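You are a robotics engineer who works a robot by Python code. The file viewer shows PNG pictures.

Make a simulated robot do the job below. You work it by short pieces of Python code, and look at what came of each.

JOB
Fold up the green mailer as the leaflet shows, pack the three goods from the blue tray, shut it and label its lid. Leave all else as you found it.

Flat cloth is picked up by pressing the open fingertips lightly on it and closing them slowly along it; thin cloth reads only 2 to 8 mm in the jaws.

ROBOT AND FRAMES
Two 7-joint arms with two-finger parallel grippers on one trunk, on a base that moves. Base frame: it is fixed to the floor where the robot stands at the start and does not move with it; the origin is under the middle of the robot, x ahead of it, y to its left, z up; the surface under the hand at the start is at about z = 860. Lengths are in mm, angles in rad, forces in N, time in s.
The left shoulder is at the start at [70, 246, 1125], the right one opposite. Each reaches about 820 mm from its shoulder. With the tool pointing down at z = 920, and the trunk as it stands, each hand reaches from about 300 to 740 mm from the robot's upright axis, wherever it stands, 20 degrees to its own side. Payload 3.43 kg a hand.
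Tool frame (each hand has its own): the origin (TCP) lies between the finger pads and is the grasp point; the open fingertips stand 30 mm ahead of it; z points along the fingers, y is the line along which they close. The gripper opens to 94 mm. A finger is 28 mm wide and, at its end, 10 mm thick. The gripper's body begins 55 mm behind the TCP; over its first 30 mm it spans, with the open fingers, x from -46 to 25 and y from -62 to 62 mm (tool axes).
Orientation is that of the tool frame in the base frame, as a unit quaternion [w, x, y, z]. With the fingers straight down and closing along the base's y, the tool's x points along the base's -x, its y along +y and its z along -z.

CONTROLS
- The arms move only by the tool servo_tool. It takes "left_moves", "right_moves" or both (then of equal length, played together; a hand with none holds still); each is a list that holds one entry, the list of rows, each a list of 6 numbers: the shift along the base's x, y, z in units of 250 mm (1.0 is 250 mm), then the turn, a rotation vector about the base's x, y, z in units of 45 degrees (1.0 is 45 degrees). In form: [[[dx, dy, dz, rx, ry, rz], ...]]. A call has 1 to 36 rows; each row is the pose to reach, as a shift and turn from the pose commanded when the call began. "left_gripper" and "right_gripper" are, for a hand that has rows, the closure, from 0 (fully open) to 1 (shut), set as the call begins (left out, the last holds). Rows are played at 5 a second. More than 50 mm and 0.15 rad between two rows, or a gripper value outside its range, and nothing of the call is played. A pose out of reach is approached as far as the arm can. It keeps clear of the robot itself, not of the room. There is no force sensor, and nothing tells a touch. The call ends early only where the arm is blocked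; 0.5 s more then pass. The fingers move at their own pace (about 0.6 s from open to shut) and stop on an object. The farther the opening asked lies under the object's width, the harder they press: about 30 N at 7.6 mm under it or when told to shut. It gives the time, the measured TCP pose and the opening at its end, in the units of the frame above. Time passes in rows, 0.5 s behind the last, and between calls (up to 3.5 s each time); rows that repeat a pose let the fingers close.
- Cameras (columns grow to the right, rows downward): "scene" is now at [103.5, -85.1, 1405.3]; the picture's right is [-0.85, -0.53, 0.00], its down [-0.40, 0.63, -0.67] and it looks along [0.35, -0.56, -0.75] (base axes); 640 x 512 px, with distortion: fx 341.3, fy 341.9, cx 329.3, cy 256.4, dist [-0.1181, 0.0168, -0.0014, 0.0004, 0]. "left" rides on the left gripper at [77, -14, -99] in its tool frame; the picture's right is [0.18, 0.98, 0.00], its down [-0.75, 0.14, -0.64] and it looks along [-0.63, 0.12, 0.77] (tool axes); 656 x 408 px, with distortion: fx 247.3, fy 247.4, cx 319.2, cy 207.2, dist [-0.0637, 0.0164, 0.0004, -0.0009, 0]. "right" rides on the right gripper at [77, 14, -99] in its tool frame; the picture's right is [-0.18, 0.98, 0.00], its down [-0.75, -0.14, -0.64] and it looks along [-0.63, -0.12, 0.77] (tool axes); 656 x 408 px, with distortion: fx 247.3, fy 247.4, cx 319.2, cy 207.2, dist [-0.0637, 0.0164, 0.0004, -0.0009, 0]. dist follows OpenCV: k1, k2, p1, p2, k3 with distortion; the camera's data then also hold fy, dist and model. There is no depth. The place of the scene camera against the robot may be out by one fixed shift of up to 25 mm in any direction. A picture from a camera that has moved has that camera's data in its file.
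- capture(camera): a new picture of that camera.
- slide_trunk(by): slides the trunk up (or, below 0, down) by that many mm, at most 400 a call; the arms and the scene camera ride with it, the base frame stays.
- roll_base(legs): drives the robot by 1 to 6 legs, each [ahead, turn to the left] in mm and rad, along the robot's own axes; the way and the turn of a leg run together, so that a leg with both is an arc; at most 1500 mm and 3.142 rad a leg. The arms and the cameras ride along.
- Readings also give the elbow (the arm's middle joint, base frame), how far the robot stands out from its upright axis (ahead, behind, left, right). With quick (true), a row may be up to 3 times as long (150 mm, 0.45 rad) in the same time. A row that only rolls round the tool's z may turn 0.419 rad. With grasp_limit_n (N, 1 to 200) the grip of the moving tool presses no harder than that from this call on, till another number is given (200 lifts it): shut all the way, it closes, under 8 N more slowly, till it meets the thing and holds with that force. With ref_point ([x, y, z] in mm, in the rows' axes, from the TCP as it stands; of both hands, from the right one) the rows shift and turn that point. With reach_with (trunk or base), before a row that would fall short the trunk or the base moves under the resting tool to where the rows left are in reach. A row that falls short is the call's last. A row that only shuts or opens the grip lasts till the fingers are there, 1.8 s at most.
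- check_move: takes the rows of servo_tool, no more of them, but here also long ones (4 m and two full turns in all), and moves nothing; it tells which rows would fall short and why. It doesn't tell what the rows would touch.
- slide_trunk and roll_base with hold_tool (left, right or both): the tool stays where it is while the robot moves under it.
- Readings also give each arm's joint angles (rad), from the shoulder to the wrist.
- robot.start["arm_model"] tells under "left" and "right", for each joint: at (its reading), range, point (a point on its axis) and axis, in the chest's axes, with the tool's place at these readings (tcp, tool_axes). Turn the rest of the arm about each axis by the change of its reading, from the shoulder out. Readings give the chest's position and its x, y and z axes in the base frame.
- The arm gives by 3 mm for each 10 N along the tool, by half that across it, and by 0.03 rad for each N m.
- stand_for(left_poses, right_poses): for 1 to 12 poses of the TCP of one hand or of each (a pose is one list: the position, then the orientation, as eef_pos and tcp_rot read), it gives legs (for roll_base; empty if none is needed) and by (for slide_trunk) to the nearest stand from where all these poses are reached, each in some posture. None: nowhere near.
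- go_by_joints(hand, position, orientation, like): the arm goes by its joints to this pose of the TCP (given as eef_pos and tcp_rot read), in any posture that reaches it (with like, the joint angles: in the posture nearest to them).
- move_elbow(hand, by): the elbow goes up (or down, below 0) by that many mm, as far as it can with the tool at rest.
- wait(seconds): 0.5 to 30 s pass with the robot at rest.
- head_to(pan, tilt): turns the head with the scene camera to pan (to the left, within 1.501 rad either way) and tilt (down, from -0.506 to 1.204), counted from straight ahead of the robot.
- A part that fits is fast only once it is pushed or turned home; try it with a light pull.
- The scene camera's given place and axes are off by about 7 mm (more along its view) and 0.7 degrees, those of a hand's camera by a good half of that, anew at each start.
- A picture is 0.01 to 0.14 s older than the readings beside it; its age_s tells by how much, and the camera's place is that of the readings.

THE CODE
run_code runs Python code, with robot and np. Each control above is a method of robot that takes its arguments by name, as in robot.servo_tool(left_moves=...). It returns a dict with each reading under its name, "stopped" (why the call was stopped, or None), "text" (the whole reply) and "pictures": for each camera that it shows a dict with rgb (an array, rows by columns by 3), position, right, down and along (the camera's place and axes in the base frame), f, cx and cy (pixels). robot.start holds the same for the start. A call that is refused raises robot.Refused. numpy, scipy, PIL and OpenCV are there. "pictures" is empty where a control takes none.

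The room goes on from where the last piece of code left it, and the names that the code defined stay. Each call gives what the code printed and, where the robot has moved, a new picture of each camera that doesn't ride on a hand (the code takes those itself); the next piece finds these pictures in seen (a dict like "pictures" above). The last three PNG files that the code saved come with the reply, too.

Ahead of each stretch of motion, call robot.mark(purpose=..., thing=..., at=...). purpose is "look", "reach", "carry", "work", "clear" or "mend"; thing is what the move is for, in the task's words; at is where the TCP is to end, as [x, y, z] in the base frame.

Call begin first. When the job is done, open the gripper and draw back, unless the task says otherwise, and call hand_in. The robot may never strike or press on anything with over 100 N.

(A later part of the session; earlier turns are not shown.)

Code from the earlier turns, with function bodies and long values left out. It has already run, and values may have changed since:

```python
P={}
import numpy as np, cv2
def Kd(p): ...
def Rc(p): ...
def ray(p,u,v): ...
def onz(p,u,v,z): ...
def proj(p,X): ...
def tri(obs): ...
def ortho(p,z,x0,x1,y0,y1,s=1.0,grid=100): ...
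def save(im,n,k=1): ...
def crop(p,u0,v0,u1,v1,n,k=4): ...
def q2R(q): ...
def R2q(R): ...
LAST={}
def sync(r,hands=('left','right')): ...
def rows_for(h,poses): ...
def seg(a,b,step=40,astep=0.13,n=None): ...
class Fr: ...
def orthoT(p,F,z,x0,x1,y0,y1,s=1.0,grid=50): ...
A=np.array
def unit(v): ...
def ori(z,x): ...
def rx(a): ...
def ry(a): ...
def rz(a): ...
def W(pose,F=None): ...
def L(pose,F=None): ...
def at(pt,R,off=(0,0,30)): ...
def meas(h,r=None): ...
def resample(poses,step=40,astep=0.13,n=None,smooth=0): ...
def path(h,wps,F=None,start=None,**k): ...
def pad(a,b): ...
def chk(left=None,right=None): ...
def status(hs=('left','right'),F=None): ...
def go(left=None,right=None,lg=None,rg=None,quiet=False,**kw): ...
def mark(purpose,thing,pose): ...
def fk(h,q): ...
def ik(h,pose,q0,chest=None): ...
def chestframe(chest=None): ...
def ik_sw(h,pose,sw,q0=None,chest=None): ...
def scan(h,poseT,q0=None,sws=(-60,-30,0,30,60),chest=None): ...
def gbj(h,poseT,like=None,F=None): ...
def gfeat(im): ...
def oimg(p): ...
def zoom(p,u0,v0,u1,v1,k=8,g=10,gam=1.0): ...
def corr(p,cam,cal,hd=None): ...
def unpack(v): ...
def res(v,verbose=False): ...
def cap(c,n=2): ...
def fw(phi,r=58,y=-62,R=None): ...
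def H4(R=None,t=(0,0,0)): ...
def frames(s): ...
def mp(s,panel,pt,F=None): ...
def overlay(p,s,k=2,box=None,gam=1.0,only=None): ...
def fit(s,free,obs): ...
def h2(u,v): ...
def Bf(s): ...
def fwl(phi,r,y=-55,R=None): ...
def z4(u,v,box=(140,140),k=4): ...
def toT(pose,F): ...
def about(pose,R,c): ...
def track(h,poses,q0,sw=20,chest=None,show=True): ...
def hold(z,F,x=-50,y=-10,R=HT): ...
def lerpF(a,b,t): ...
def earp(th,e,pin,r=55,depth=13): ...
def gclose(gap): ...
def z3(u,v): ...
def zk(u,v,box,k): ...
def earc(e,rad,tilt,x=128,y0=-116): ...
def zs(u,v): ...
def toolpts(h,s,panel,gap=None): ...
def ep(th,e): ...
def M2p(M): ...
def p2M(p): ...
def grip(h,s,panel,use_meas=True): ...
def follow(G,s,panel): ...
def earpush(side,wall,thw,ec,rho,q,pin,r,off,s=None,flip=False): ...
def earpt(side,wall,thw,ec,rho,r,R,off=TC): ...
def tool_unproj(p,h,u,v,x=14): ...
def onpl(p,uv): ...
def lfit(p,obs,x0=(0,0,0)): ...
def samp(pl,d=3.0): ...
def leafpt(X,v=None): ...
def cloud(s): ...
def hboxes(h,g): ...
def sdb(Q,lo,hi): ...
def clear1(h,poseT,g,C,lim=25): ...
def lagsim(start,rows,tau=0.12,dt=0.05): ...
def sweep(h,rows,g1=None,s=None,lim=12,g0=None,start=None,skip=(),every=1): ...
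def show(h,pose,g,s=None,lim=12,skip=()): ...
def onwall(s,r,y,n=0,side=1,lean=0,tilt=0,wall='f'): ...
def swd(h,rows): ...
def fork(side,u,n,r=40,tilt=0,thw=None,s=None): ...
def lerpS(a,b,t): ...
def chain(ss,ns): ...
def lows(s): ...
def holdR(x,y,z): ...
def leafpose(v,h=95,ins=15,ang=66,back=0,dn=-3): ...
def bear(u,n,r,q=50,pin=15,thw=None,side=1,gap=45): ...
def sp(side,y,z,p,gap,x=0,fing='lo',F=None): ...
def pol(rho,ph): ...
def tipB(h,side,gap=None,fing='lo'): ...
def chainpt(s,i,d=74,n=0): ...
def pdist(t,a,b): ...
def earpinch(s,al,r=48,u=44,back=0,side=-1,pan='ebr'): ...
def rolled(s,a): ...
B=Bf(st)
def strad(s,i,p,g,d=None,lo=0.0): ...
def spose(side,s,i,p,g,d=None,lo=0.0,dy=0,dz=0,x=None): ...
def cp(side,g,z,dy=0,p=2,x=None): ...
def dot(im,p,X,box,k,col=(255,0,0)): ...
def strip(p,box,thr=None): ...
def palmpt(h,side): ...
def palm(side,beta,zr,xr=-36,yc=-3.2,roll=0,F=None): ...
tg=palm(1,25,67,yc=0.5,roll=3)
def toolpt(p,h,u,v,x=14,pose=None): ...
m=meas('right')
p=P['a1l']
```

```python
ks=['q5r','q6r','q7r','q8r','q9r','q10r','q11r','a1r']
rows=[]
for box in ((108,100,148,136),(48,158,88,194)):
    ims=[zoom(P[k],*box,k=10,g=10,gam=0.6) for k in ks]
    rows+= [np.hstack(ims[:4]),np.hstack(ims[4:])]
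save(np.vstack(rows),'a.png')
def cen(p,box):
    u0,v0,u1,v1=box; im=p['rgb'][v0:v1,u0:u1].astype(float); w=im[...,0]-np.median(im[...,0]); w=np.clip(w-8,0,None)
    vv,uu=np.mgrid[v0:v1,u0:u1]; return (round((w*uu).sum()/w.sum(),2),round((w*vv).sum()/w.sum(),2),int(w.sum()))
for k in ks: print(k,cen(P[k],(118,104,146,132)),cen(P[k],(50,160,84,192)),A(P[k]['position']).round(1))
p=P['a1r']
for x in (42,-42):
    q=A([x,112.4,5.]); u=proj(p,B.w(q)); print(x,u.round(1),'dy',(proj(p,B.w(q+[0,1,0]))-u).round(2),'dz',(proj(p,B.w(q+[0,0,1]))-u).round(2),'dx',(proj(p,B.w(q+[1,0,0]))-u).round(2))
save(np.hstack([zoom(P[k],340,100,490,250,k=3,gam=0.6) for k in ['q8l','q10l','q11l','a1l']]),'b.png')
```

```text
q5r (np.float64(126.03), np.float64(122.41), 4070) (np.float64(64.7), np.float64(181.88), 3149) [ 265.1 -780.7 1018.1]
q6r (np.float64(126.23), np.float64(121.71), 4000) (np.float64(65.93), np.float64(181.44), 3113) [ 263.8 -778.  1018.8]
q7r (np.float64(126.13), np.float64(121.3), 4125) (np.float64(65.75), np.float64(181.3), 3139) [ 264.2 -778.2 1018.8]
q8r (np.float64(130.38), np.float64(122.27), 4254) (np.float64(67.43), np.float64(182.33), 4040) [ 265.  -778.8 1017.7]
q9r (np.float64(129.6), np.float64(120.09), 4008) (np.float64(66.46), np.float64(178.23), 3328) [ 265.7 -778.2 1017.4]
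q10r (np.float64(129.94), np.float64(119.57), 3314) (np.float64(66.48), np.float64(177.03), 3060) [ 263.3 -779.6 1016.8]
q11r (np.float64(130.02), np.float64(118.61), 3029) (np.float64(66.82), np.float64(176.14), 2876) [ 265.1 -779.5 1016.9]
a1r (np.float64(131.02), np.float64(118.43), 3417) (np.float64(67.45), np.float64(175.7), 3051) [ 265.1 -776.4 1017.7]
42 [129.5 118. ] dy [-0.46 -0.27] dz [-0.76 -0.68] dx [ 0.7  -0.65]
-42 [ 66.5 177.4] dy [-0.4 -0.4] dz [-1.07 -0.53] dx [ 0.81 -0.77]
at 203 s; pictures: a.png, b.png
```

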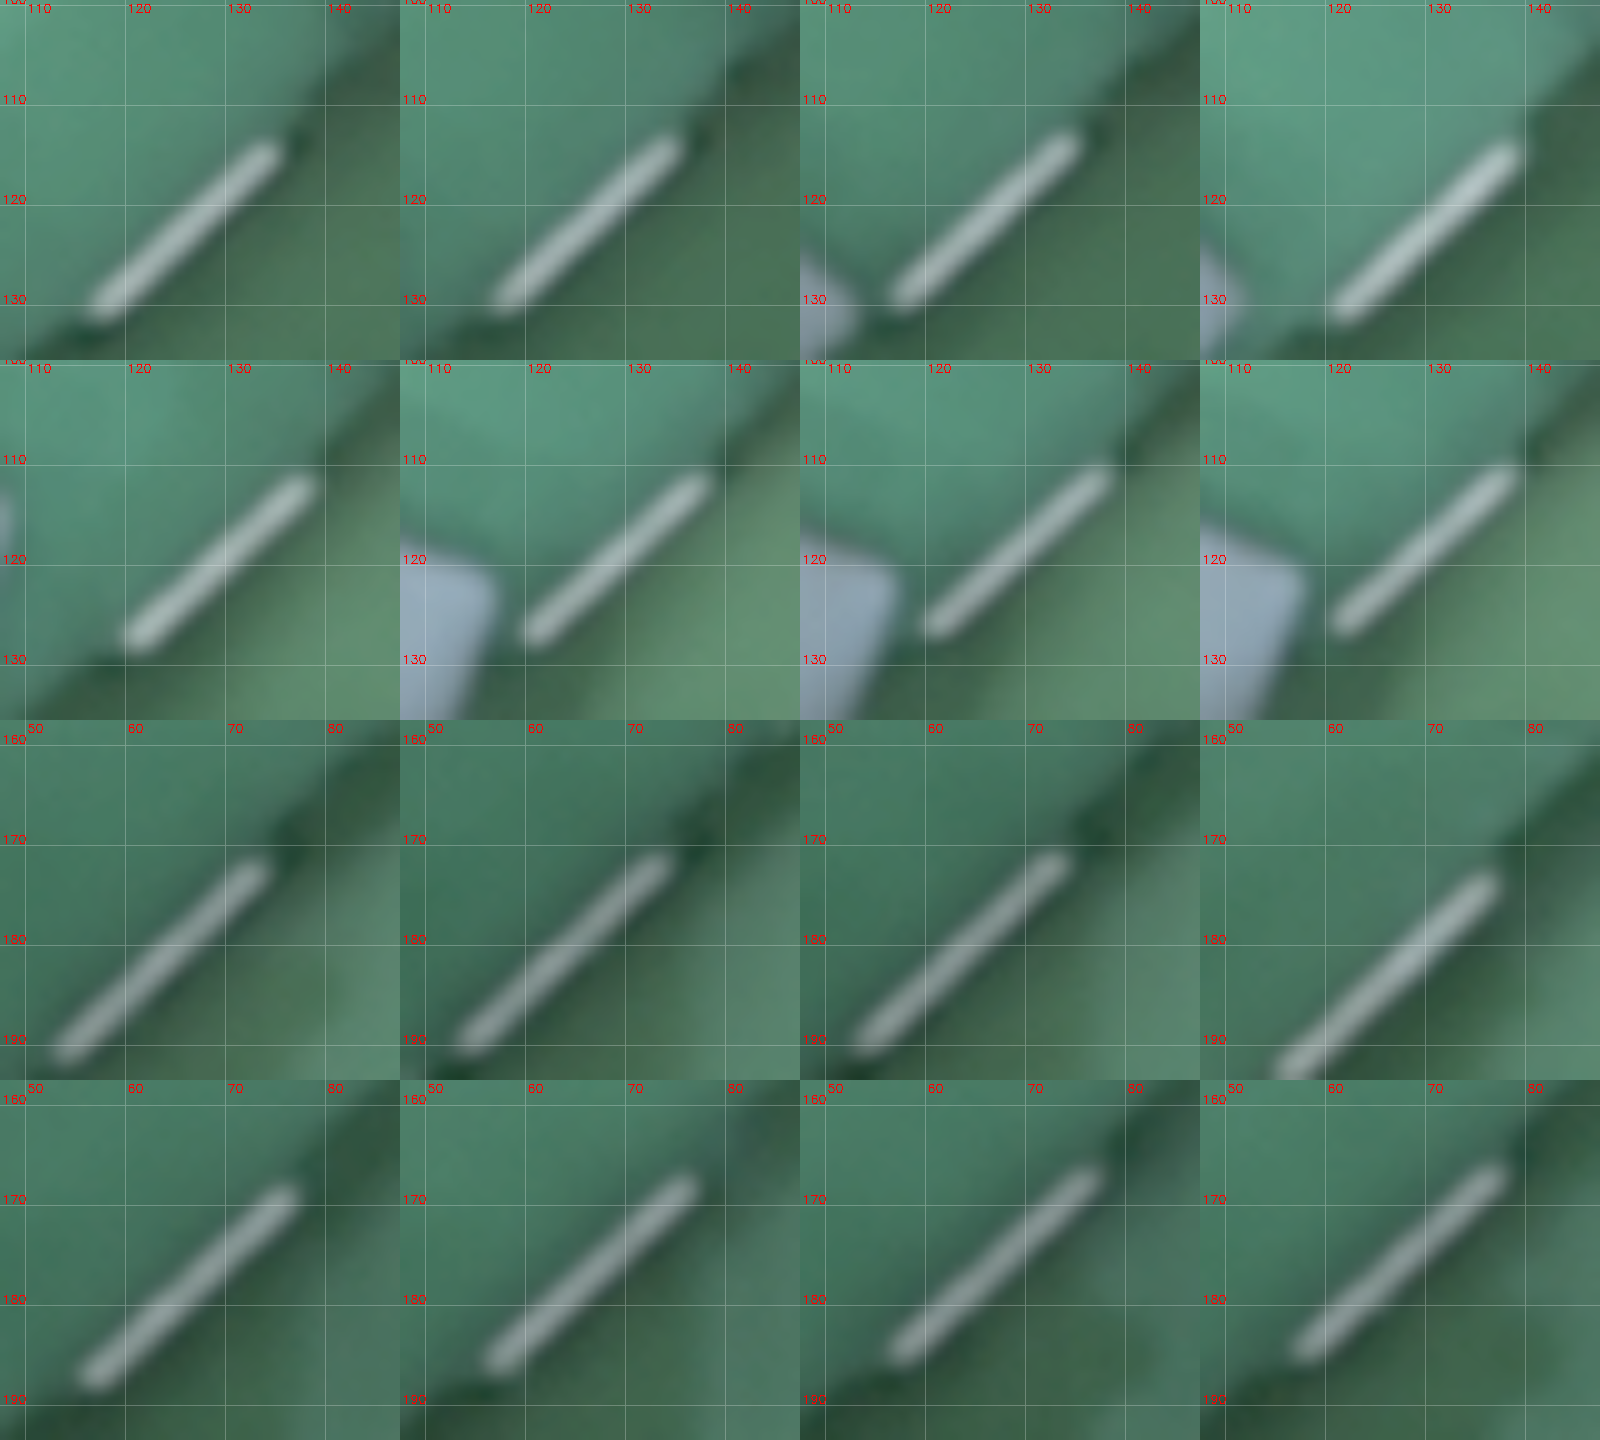

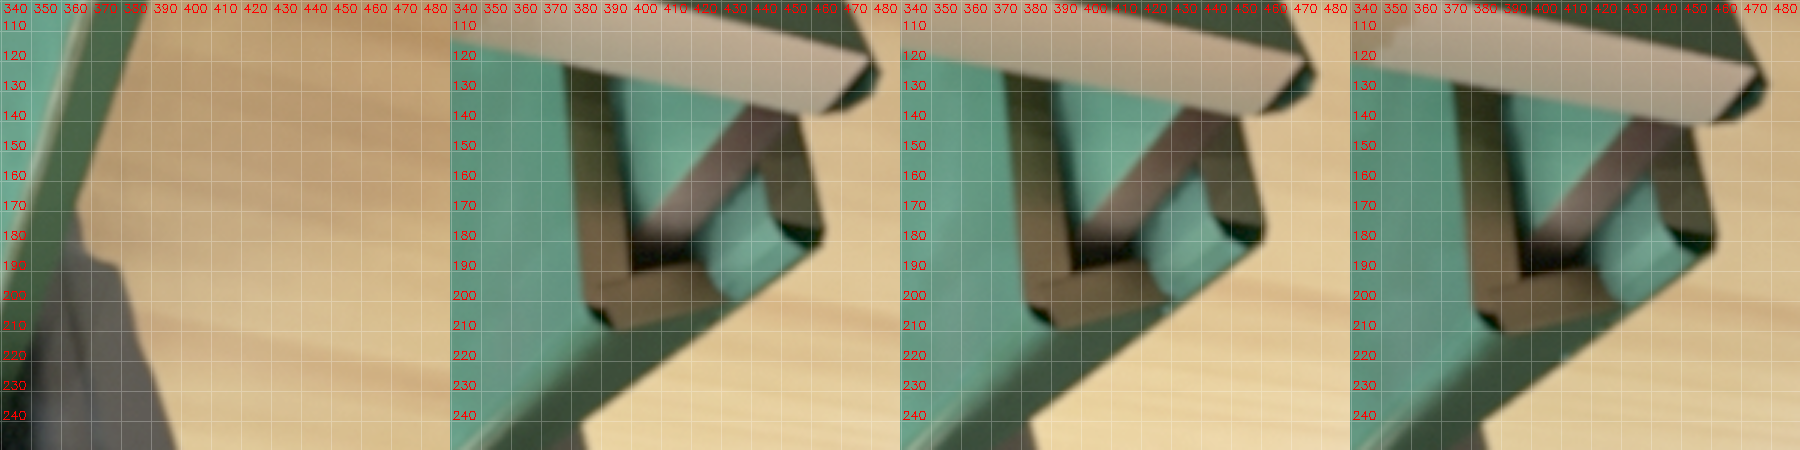

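```python
p=P['a1l']
for x in (-55,-42,-29,-10,6): print(x,proj(p,B.w(A([x,114.5,4.5]))).round(1))
print('cam',B.l(p['position']).round(1), 'Rcam',B.l(P['a1r']['position']).round(1))
ks=['o9r','p1r','p3r','q1r','q2r','q3r','q4r','a1r']
for k in ks: print(k,B.l(P[k]['position']).round(1))
ims=[zoom(P[k],20,80,170,220,k=3,g=10,gam=0.6) for k in ks]
save(np.vstack([np.hstack(ims[:4]),np.hstack(ims[4:])]),'a.png')
save(zoom(P['q7l'],260,0,400,160,k=7,gam=0.6),'b.png')
```

```text
-55 [338.8  26.2]
-42 [330.8  62.4]
-29 [324.4  91.2]
-10 [317.2 123.8]
6 [312.5 145.1]
cam [-98.5 105.8  93.1] Rcam [  10.5 -190.1  157.7]
o9r [ -40.3 -132.3  126.7]
p1r [ 231.  -118.9  192.4]
p3r [  12.6 -192.1  158. ]
q1r [  10.9 -190.4  158.5]
q2r [  10.3 -193.4  158.1]
q3r [  10.2 -193.8  158.1]
q4r [  11.9 -194.1  158.1]
a1r [  10.5 -190.1  157.7]
at 203 s; pictures: a.png, b.png
```

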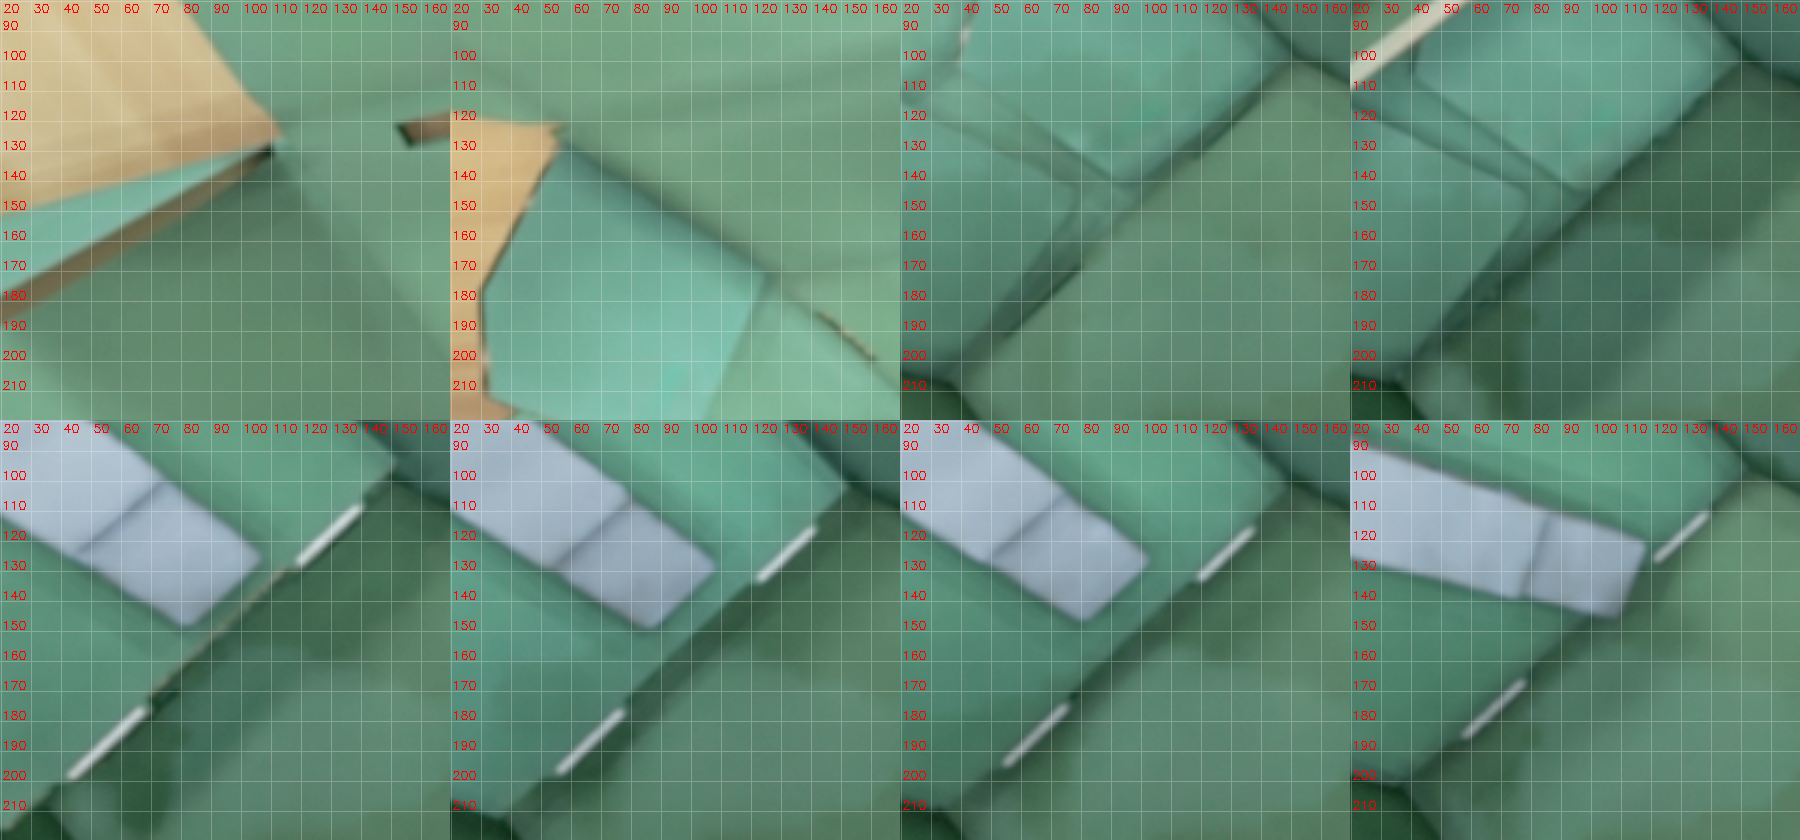

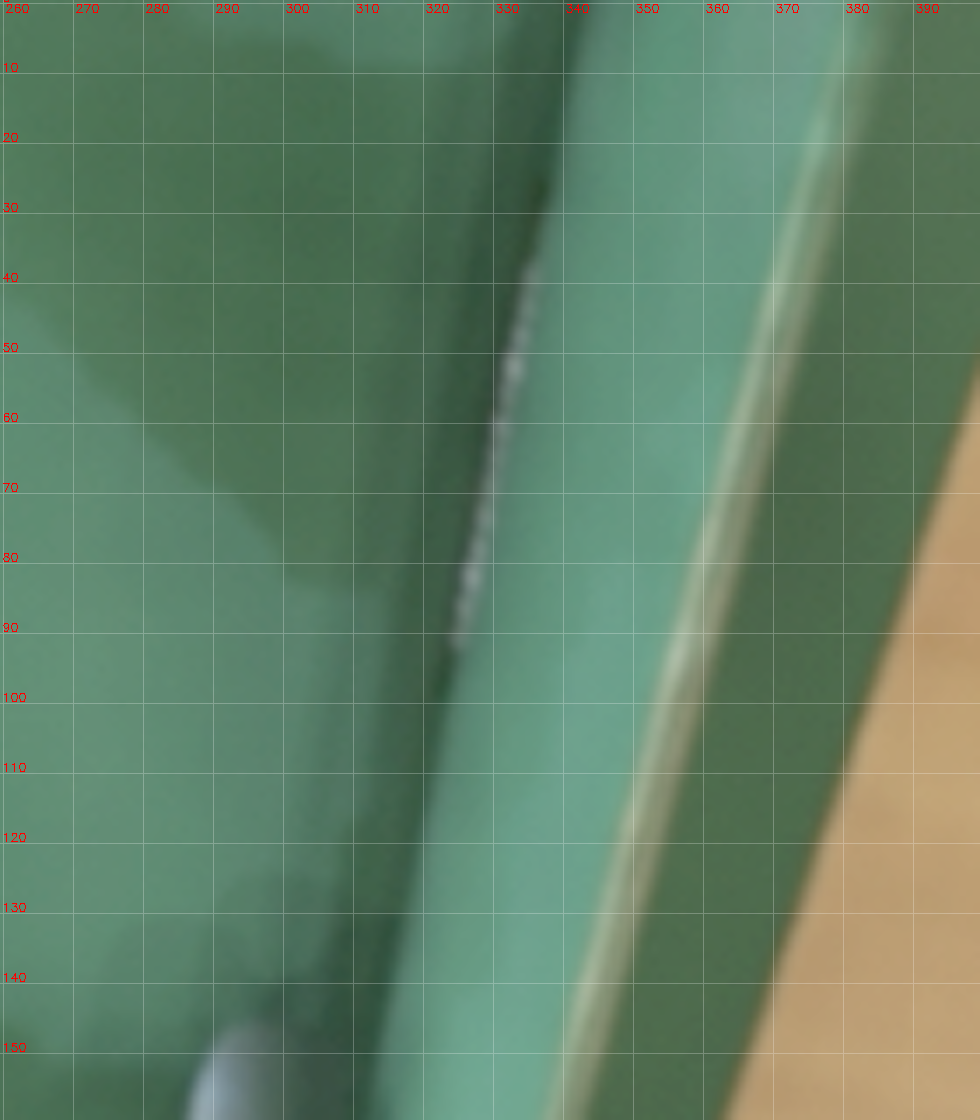

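```python
tg=palm(1,25,65,yc=1.8,roll=3)
mark('work','left inner wall of the green mailer: press it out against the ears and its top down',tg)
r=go(left=[palm(1,25,67,yc=1.8,roll=3),tg,tg,tg],lg=1.0,grasp_limit_n=5)
print(palmpt('left',1)); status(F=B)
m=L(meas('left'),B); print('tip corners',[(m[0]+m[1].apply([14,y,30])).round(1) for y in (-8,-18)])
P['a2r']=cap('right');P['a2l']=cap('left')
save(np.hstack([zoom(P['a1r'],20,80,180,220,k=5),zoom(P['a2r'],20,80,180,220,k=5)]),'a.png')
save(np.hstack([zoom(P['a1l'],300,60,500,290,k=4,gam=0.6),zoom(P['a2l'],300,60,500,290,k=4,gam=0.6)]),'b.png')
```

```text
t 204.3 chest [-530.5   -8.9  272.5]
left tcp [-31.8 110.6  35.3] err [-1.3 -3.1  9.5] aerr [-1.2  1.1 -0.5] z [ 0.4   0.03 -0.91] gap 14.7 q [ 2.5   0.    0.36  2.07 -1.31 -0.41  1.72] elb [-250.  219.  477.]
right tcp [   7.7 -152.7   50.5] err [-2.1 -0.9  2. ] aerr [ 0.6 -0.7  0.1] z [ 0.7   0.59 -0.4 ] gap 6.7 q [ 0.67  1.06  2.12  2.07 -2.34 -0.47 -2.58] elb [-358. -499.  147.]
[-36.6  -0.   75.5]
left tcp [  8.5 119.8  35.3] err [-1.4 -3.   9.5] aerr [-1.1  1.1 -0.5] z [ 0.4   0.03 -0.91] gap 14.7 q [ 2.5   0.    0.36  2.07 -1.31 -0.41  1.72] elb [-207.  233.  477.]
right tcp [  42.2 -144.2   50.5] err [-2.2 -0.9  2. ] aerr [ 0.6 -0.7  0.1] z [ 0.72  0.57 -0.4 ] gap 6.7 q [ 0.67  1.06  2.12  2.07 -2.34 -0.47 -2.58] elb [-331. -482.  147.]
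tip corners [array([  7.8, 112.9,   2. ]), array([  7.7, 102.9,   1.6])]
at 205 s; pictures: scene, a.png, b.png
```

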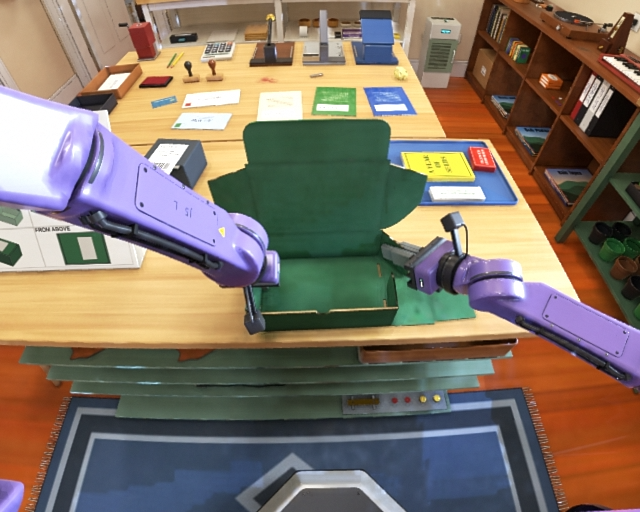

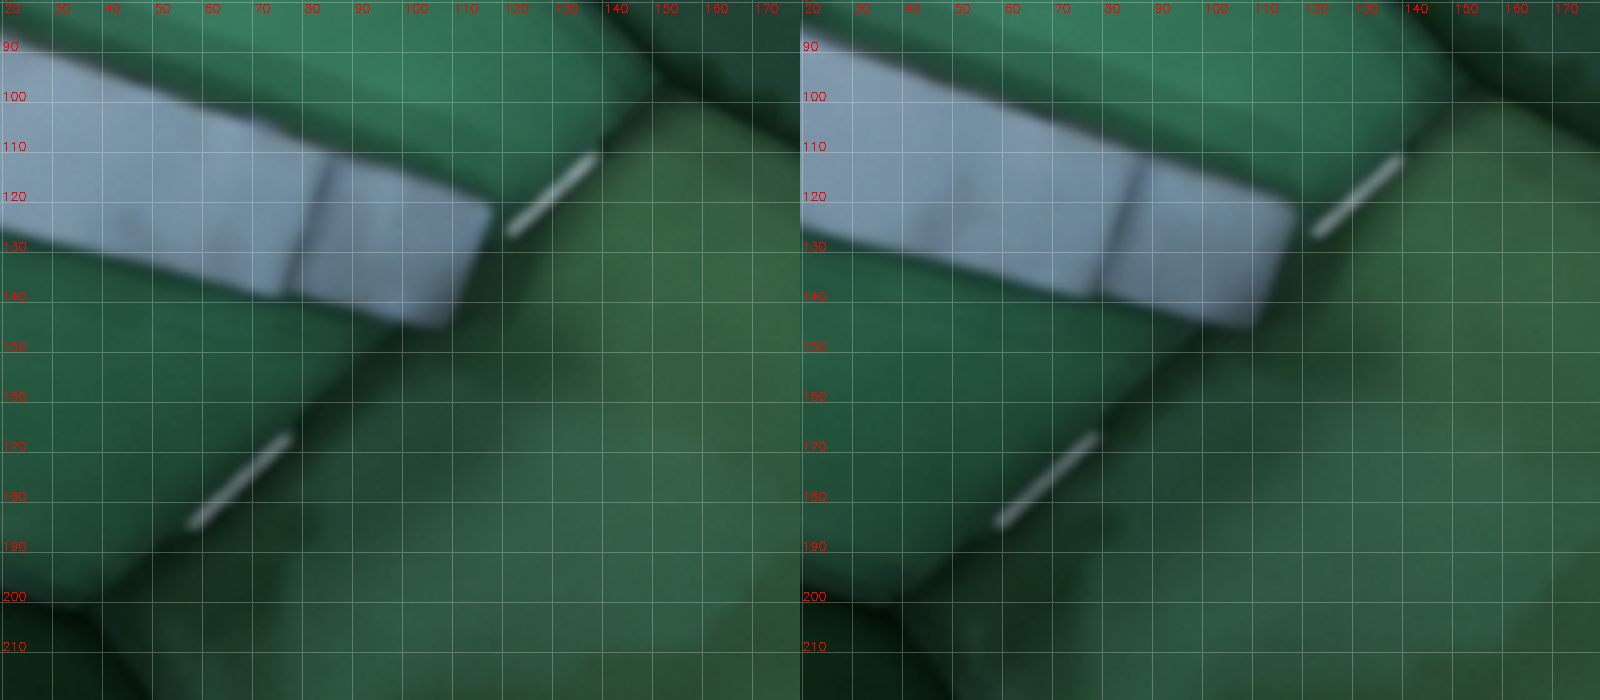

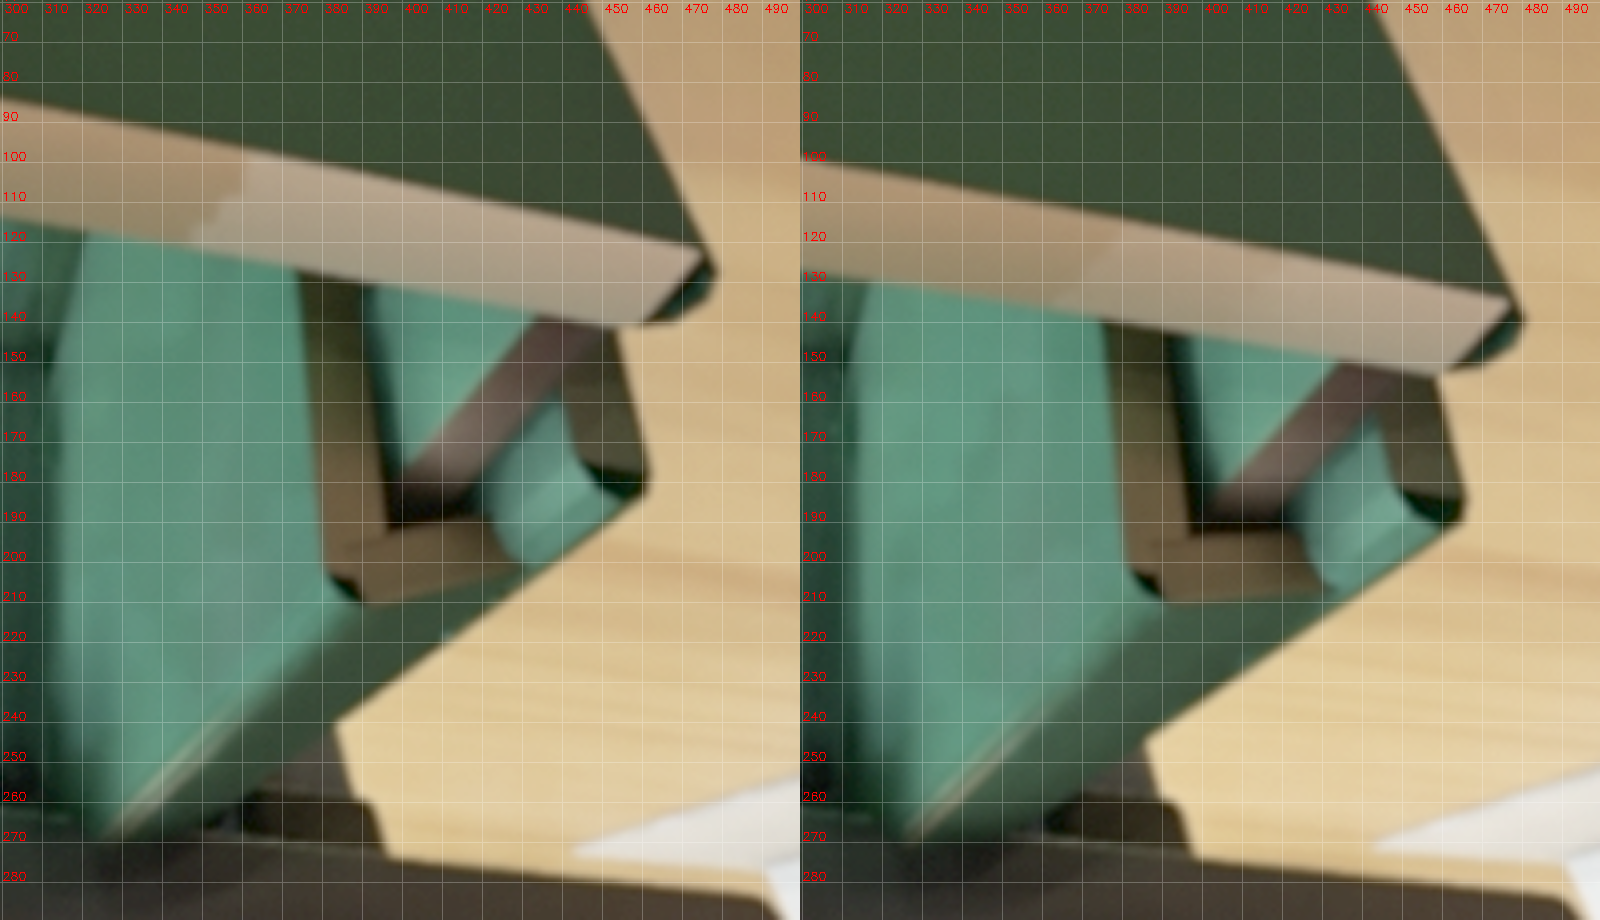

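```python
tg=palm(1,31,64,yc=1.8,roll=3)
print(B.l(tg[0]+tg[1].apply([77,-14,-99])), swd('left',[tg]))
mark('work','left inner wall of the green mailer: press its top down',tg)
r=go(left=[palm(1,28,65,yc=1.8,roll=3),tg,tg,tg])
print(palmpt('left',1)); status(F=B)
m=L(meas('left'),B); print('tip corners',[(m[0]+m[1].apply([14,y,30])).round(1) for y in (-8,-18)])
P['a3r']=cap('right');P['a3l']=cap('left')
save(np.hstack([zoom(P['a2r'],20,80,180,220,k=5),zoom(P['a3r'],20,80,180,220,k=5)]),'a.png')
save(np.hstack([zoom(P['a2l'],300,60,500,290,k=4,gam=0.6),zoom(P['a3l'],300,60,500,290,k=4,gam=0.6)]),'b.png')
```

```text
[-103.23437493  106.24697755   74.18569413] [365]
t 206.2 chest [-531.7  -10.5  274.4]
left tcp [-29.6 110.6  39.3] err [-3.1 -2.9  9.5] aerr [-1.1  1.5 -0. ] z [ 0.49  0.04 -0.87] gap 15.3 q [ 2.56 -0.18  0.29  2.11 -1.67 -0.27  2.14] elb [-268.  175.  487.]
right tcp [   6.9 -152.5   50.3] err [-2.9 -0.8  1.8] aerr [ 0.5 -0.6  0.1] z [ 0.7   0.59 -0.4 ] gap 6.7 q [ 0.67  1.06  2.12  2.07 -2.33 -0.48 -2.58] elb [-358. -499.  147.]
[-38.2  -0.4  74.9]
left tcp [ 10.6 119.8  39.3] err [-3.1 -2.8  9.5] aerr [-1.   1.5 -0. ] z [ 0.49  0.03 -0.87] gap 15.3 q [ 2.56 -0.18  0.29  2.11 -1.67 -0.27  2.14] elb [-226.  189.  487.]
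right tcp [  41.4 -144.1   50.3] err [-3.  -0.7  1.8] aerr [ 0.5 -0.6  0.1] z [ 0.72  0.57 -0.4 ] gap 6.7 q [ 0.67  1.06  2.12  2.07 -2.33 -0.48 -2.58] elb [-331. -482.  147.]
tip corners [array([ 13.2, 112.9,   6. ]), array([ 13.2, 102.9,   5.7])]
at 206 s; pictures: scene, a.png, b.png
```

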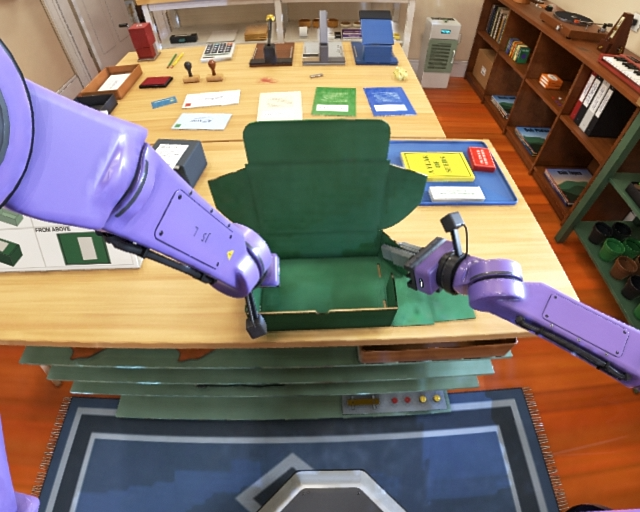

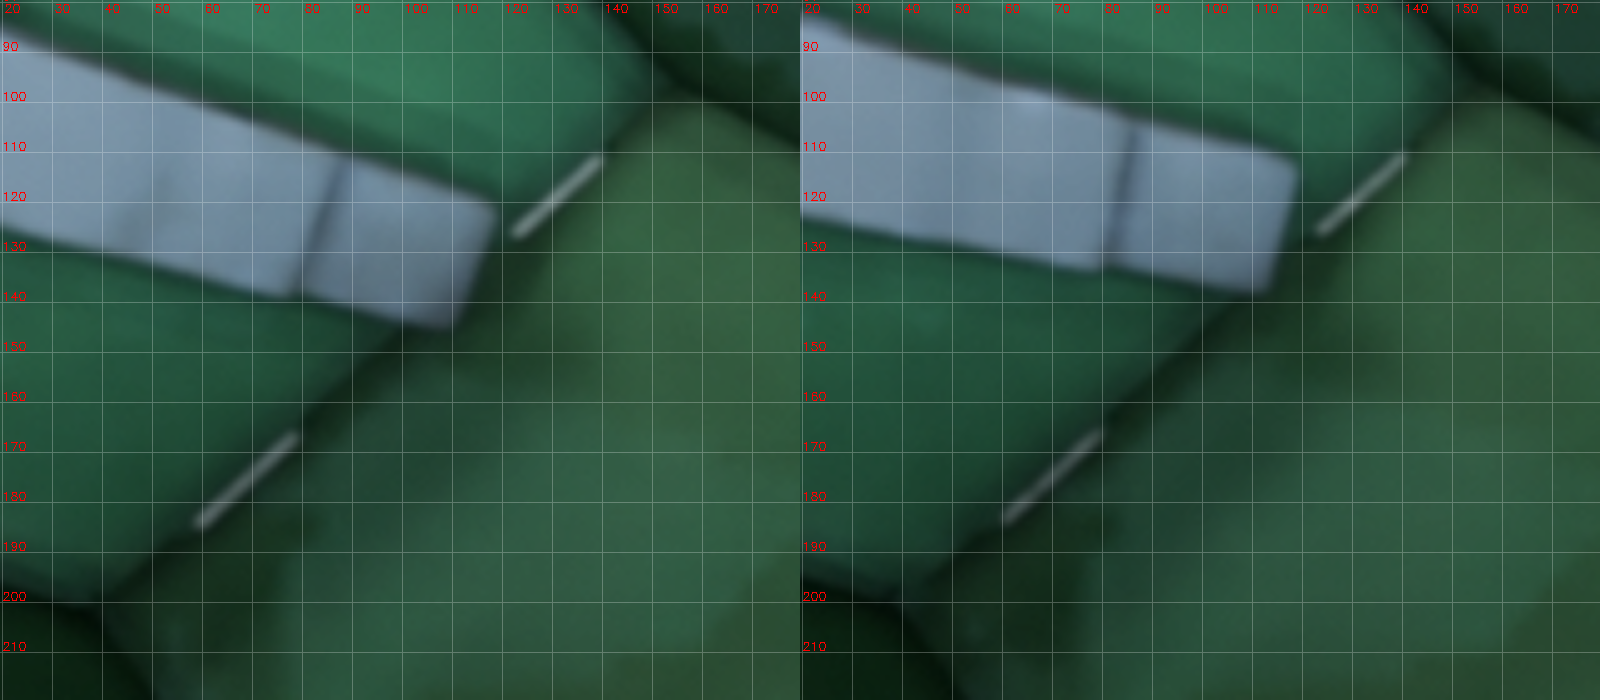

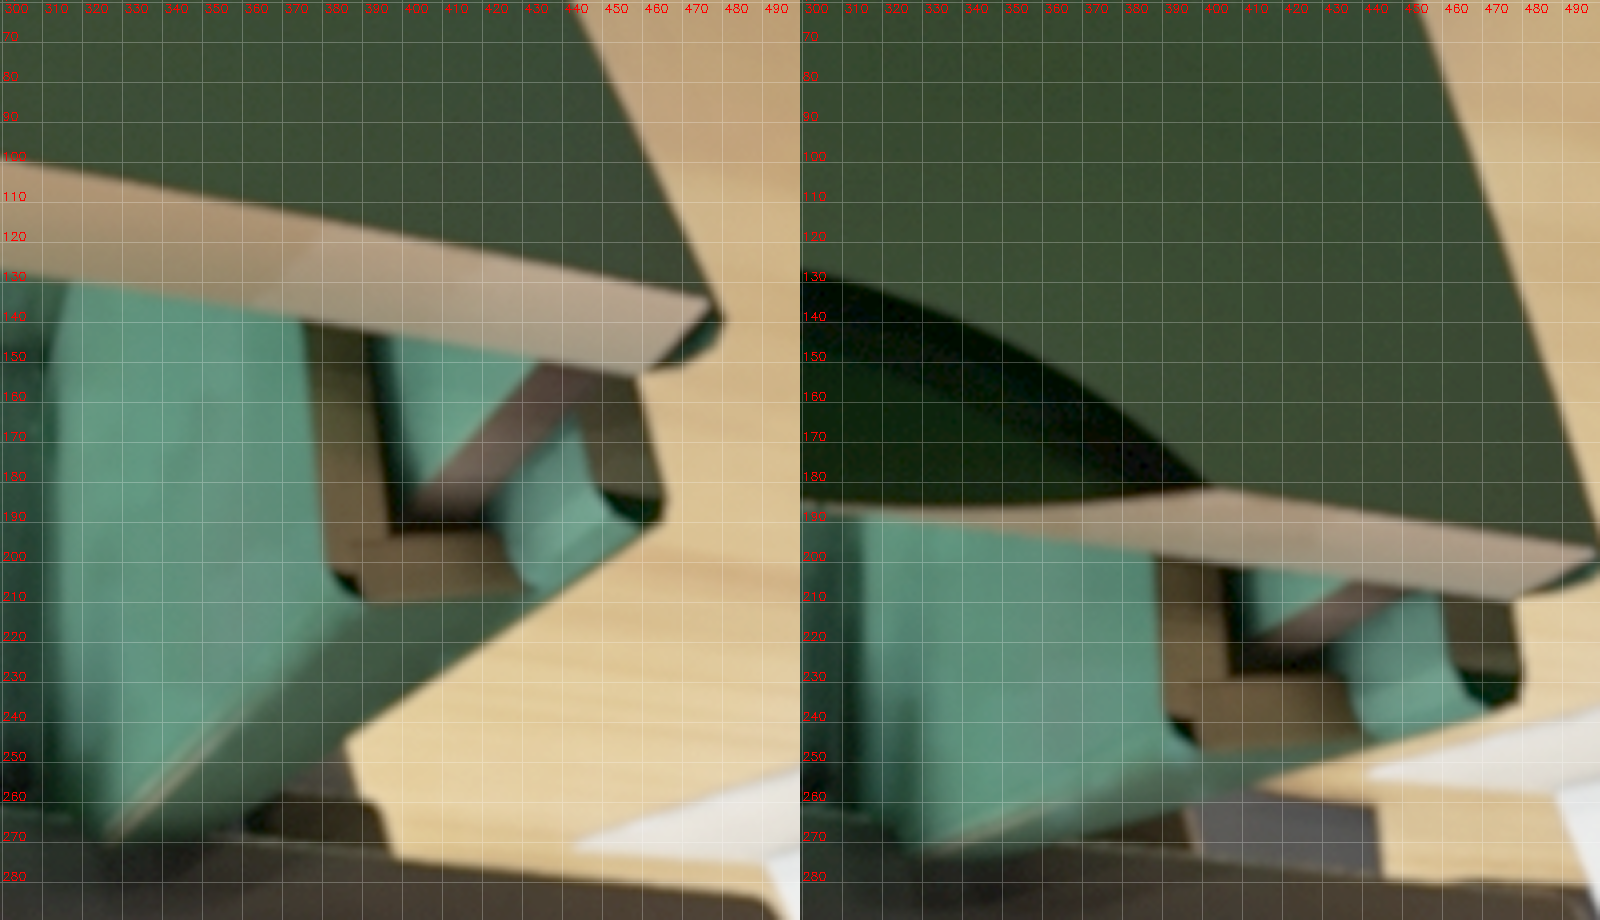

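```python
tg=palm(1,30,59,yc=-0.6,roll=2)
mark('work','left inner wall of the green mailer: press its top down',tg)
r=go(left=[palm(1,30,62,yc=0.3,roll=2.3),tg,tg,tg])
print(palmpt('left',1)); status(F=B)
m=L(meas('left'),B); print('tip corners',[(m[0]+m[1].apply([14,y,30])).round(1) for y in (-8,-18)])
P['a4r']=cap('right');P['a4l']=cap('left')
for k in ['a1r','a2r','a3r','a4r']: print(k,cen(P[k],(119,104,146,132)),cen(P[k],(50,160,84,192)))
save(np.hstack([zoom(P['a3r'],20,80,180,220,k=5),zoom(P['a4r'],20,80,180,220,k=5)]),'a.png')
save(np.hstack([zoom(P['a3l'],310,60,510,290,k=4,gam=0.6),zoom(P['a4l'],310,60,510,290,k=4,gam=0.6)]),'b.png')
```

```text
t 207.1 chest [-532.4   -9.1  272.9]
left tcp [-29.7 111.3  38.3] err [-2.6  0.8 14.4] aerr [-2.3  1.6  1.2] z [ 0.47  0.02 -0.88] gap 15.0 q [ 2.55 -0.18  0.28  2.1  -1.65 -0.22  2.12] elb [-267.  174.  485.]
right tcp [   6.9 -152.5   50.4] err [-2.9 -0.8  1.9] aerr [ 0.5 -0.5  0. ] z [ 0.7   0.59 -0.4 ] gap 6.7 q [ 0.67  1.06  2.12  2.07 -2.33 -0.47 -2.58] elb [-354. -497.  149.]
[-37.5   0.7  74.8]
left tcp [ 10.6 120.5  38.3] err [-2.6  0.9 14.4] aerr [-2.2  1.6  1.2] z [ 0.48  0.01 -0.88] gap 15.0 q [ 2.55 -0.18  0.28  2.1  -1.65 -0.22  2.12] elb [-225.  189.  485.]
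right tcp [  41.4 -144.1   50.4] err [-3.  -0.7  1.9] aerr [ 0.5 -0.6  0. ] z [ 0.72  0.57 -0.4 ] gap 6.7 q [ 0.67  1.06  2.12  2.07 -2.33 -0.47 -2.58] elb [-327. -481.  150.]
tip corners [array([ 12.7, 112.4,   5.3]), array([ 12.9, 102.4,   5.3])]
a1r (np.float64(131.05), np.float64(118.42), 3407) (np.float64(67.45), np.float64(175.7), 3051)
a2r (np.float64(131.9), np.float64(119.03), 2832) (np.float64(68.65), np.float64(175.64), 2592)
a3r (np.float64(132.91), np.float64(118.93), 2097) (np.float64(70.05), np.float64(174.6), 1600)
a4r (np.float64(135.3), np.float64(122.39), 931) (np.float64(69.29), np.float64(175.07), 284)
at 207 s; pictures: scene, a.png, b.png
```

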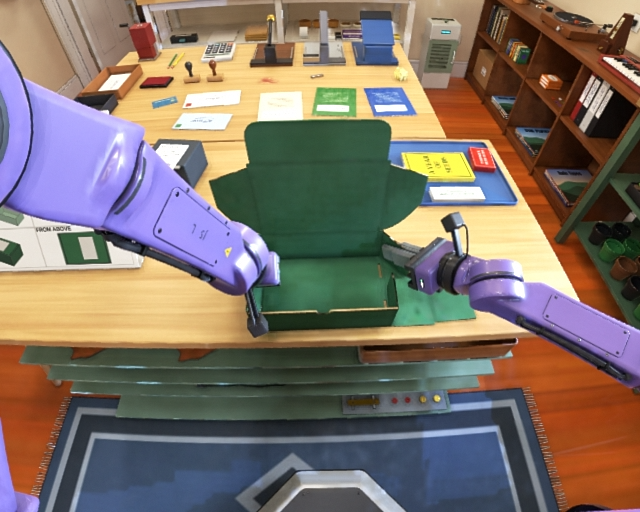

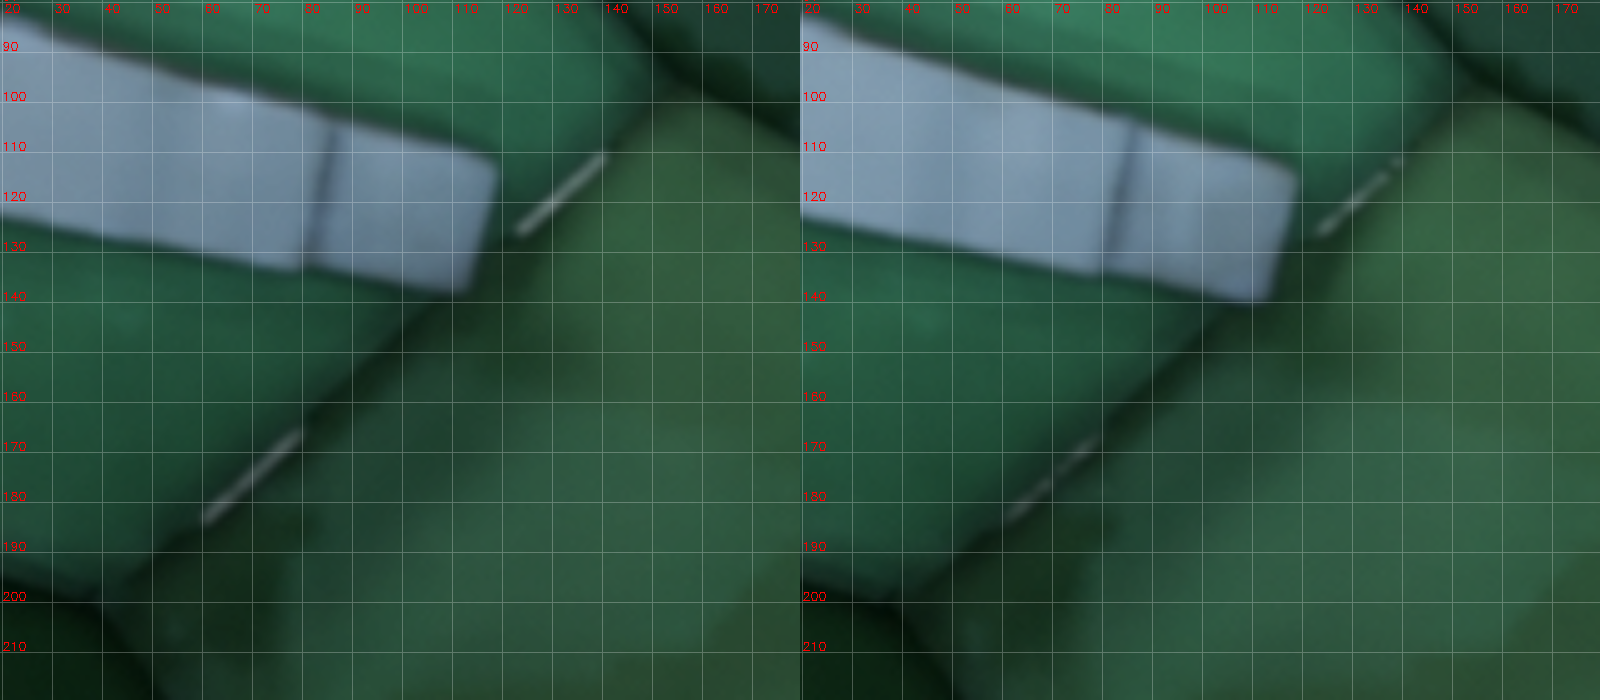

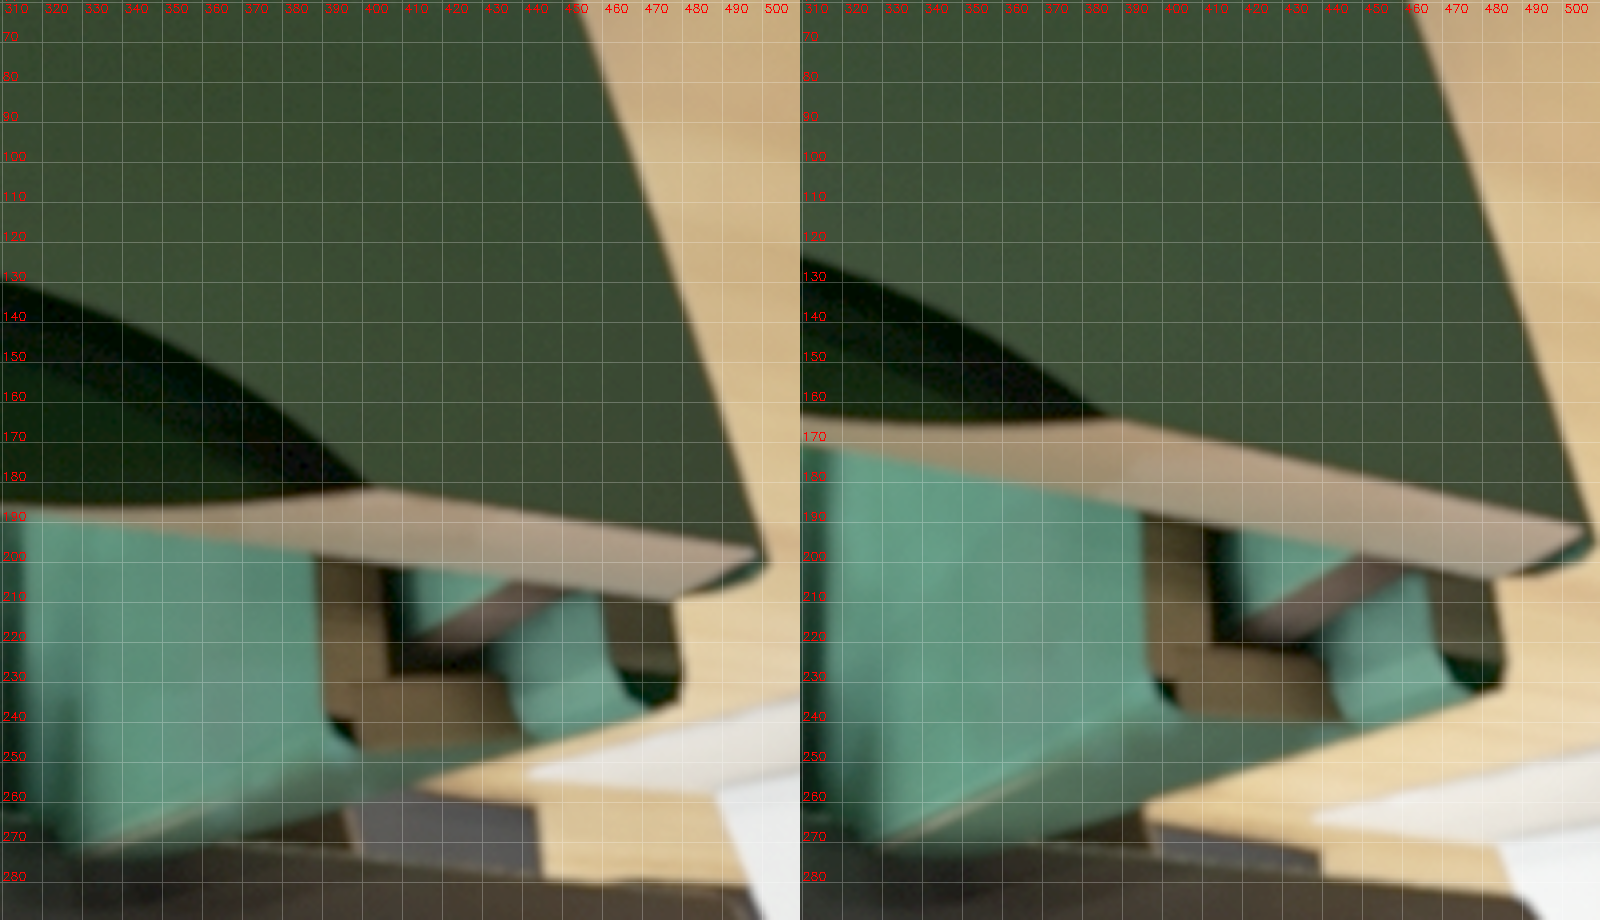

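```python
rows=[palm(1,30,63,yc=0.2,roll=1.5),palm(1,29,76,yc=0.5,roll=1),palm(1,24,92,xr=-36,yc=0.5,roll=0),palm(1,18,112,xr=-36,yc=0.5,roll=0)]
mark('clear','left side wall of the green mailer',rows[-1])
r=go(left=rows,lg=gclose(44),grasp_limit_n=200)
P['a5r']=cap('right');P['a5l']=cap('left')
for k in ['a4r','a5r']: print(k,cen(P[k],(119,104,146,132)),cen(P[k],(50,160,84,192)))
save(np.hstack([zoom(P['a4r'],0,40,180,220,k=4),zoom(P['a5r'],0,40,180,220,k=4)]),'a.png')
save(zoom(P['a5l'],0,0,656,408,k=2,g=0,gam=0.7),'b.png')
```

```text
t 209.2 chest [-525.5   -5.5  273.2]
left tcp [-35.6 108.2  66.4] err [-0.2 -2.  -1. ] aerr [-0.3 -0.3 -0.1] z [ 0.31  0.   -0.95] gap 44.0 q [ 2.52  0.18  0.45  2.05 -1.   -0.61  1.45] elb [-255.  270.  486.]
right tcp [   8.8 -152.3   51.5] err [-1.  -0.6  3. ] aerr [ 0.4 -0.2 -0.1] z [ 0.7   0.58 -0.41] gap 6.7 q [ 0.67  1.07  2.12  2.08 -2.33 -0.47 -2.58] elb [-357. -500.  154.]
a4r (np.float64(135.3), np.float64(122.39), 931) (np.float64(69.29), np.float64(175.07), 284)
a5r (np.float64(142.83), np.float64(125.11), 403) (np.float64(70.68), np.float64(175.62), 66)
at 209 s; pictures: scene, a.png, b.png
```

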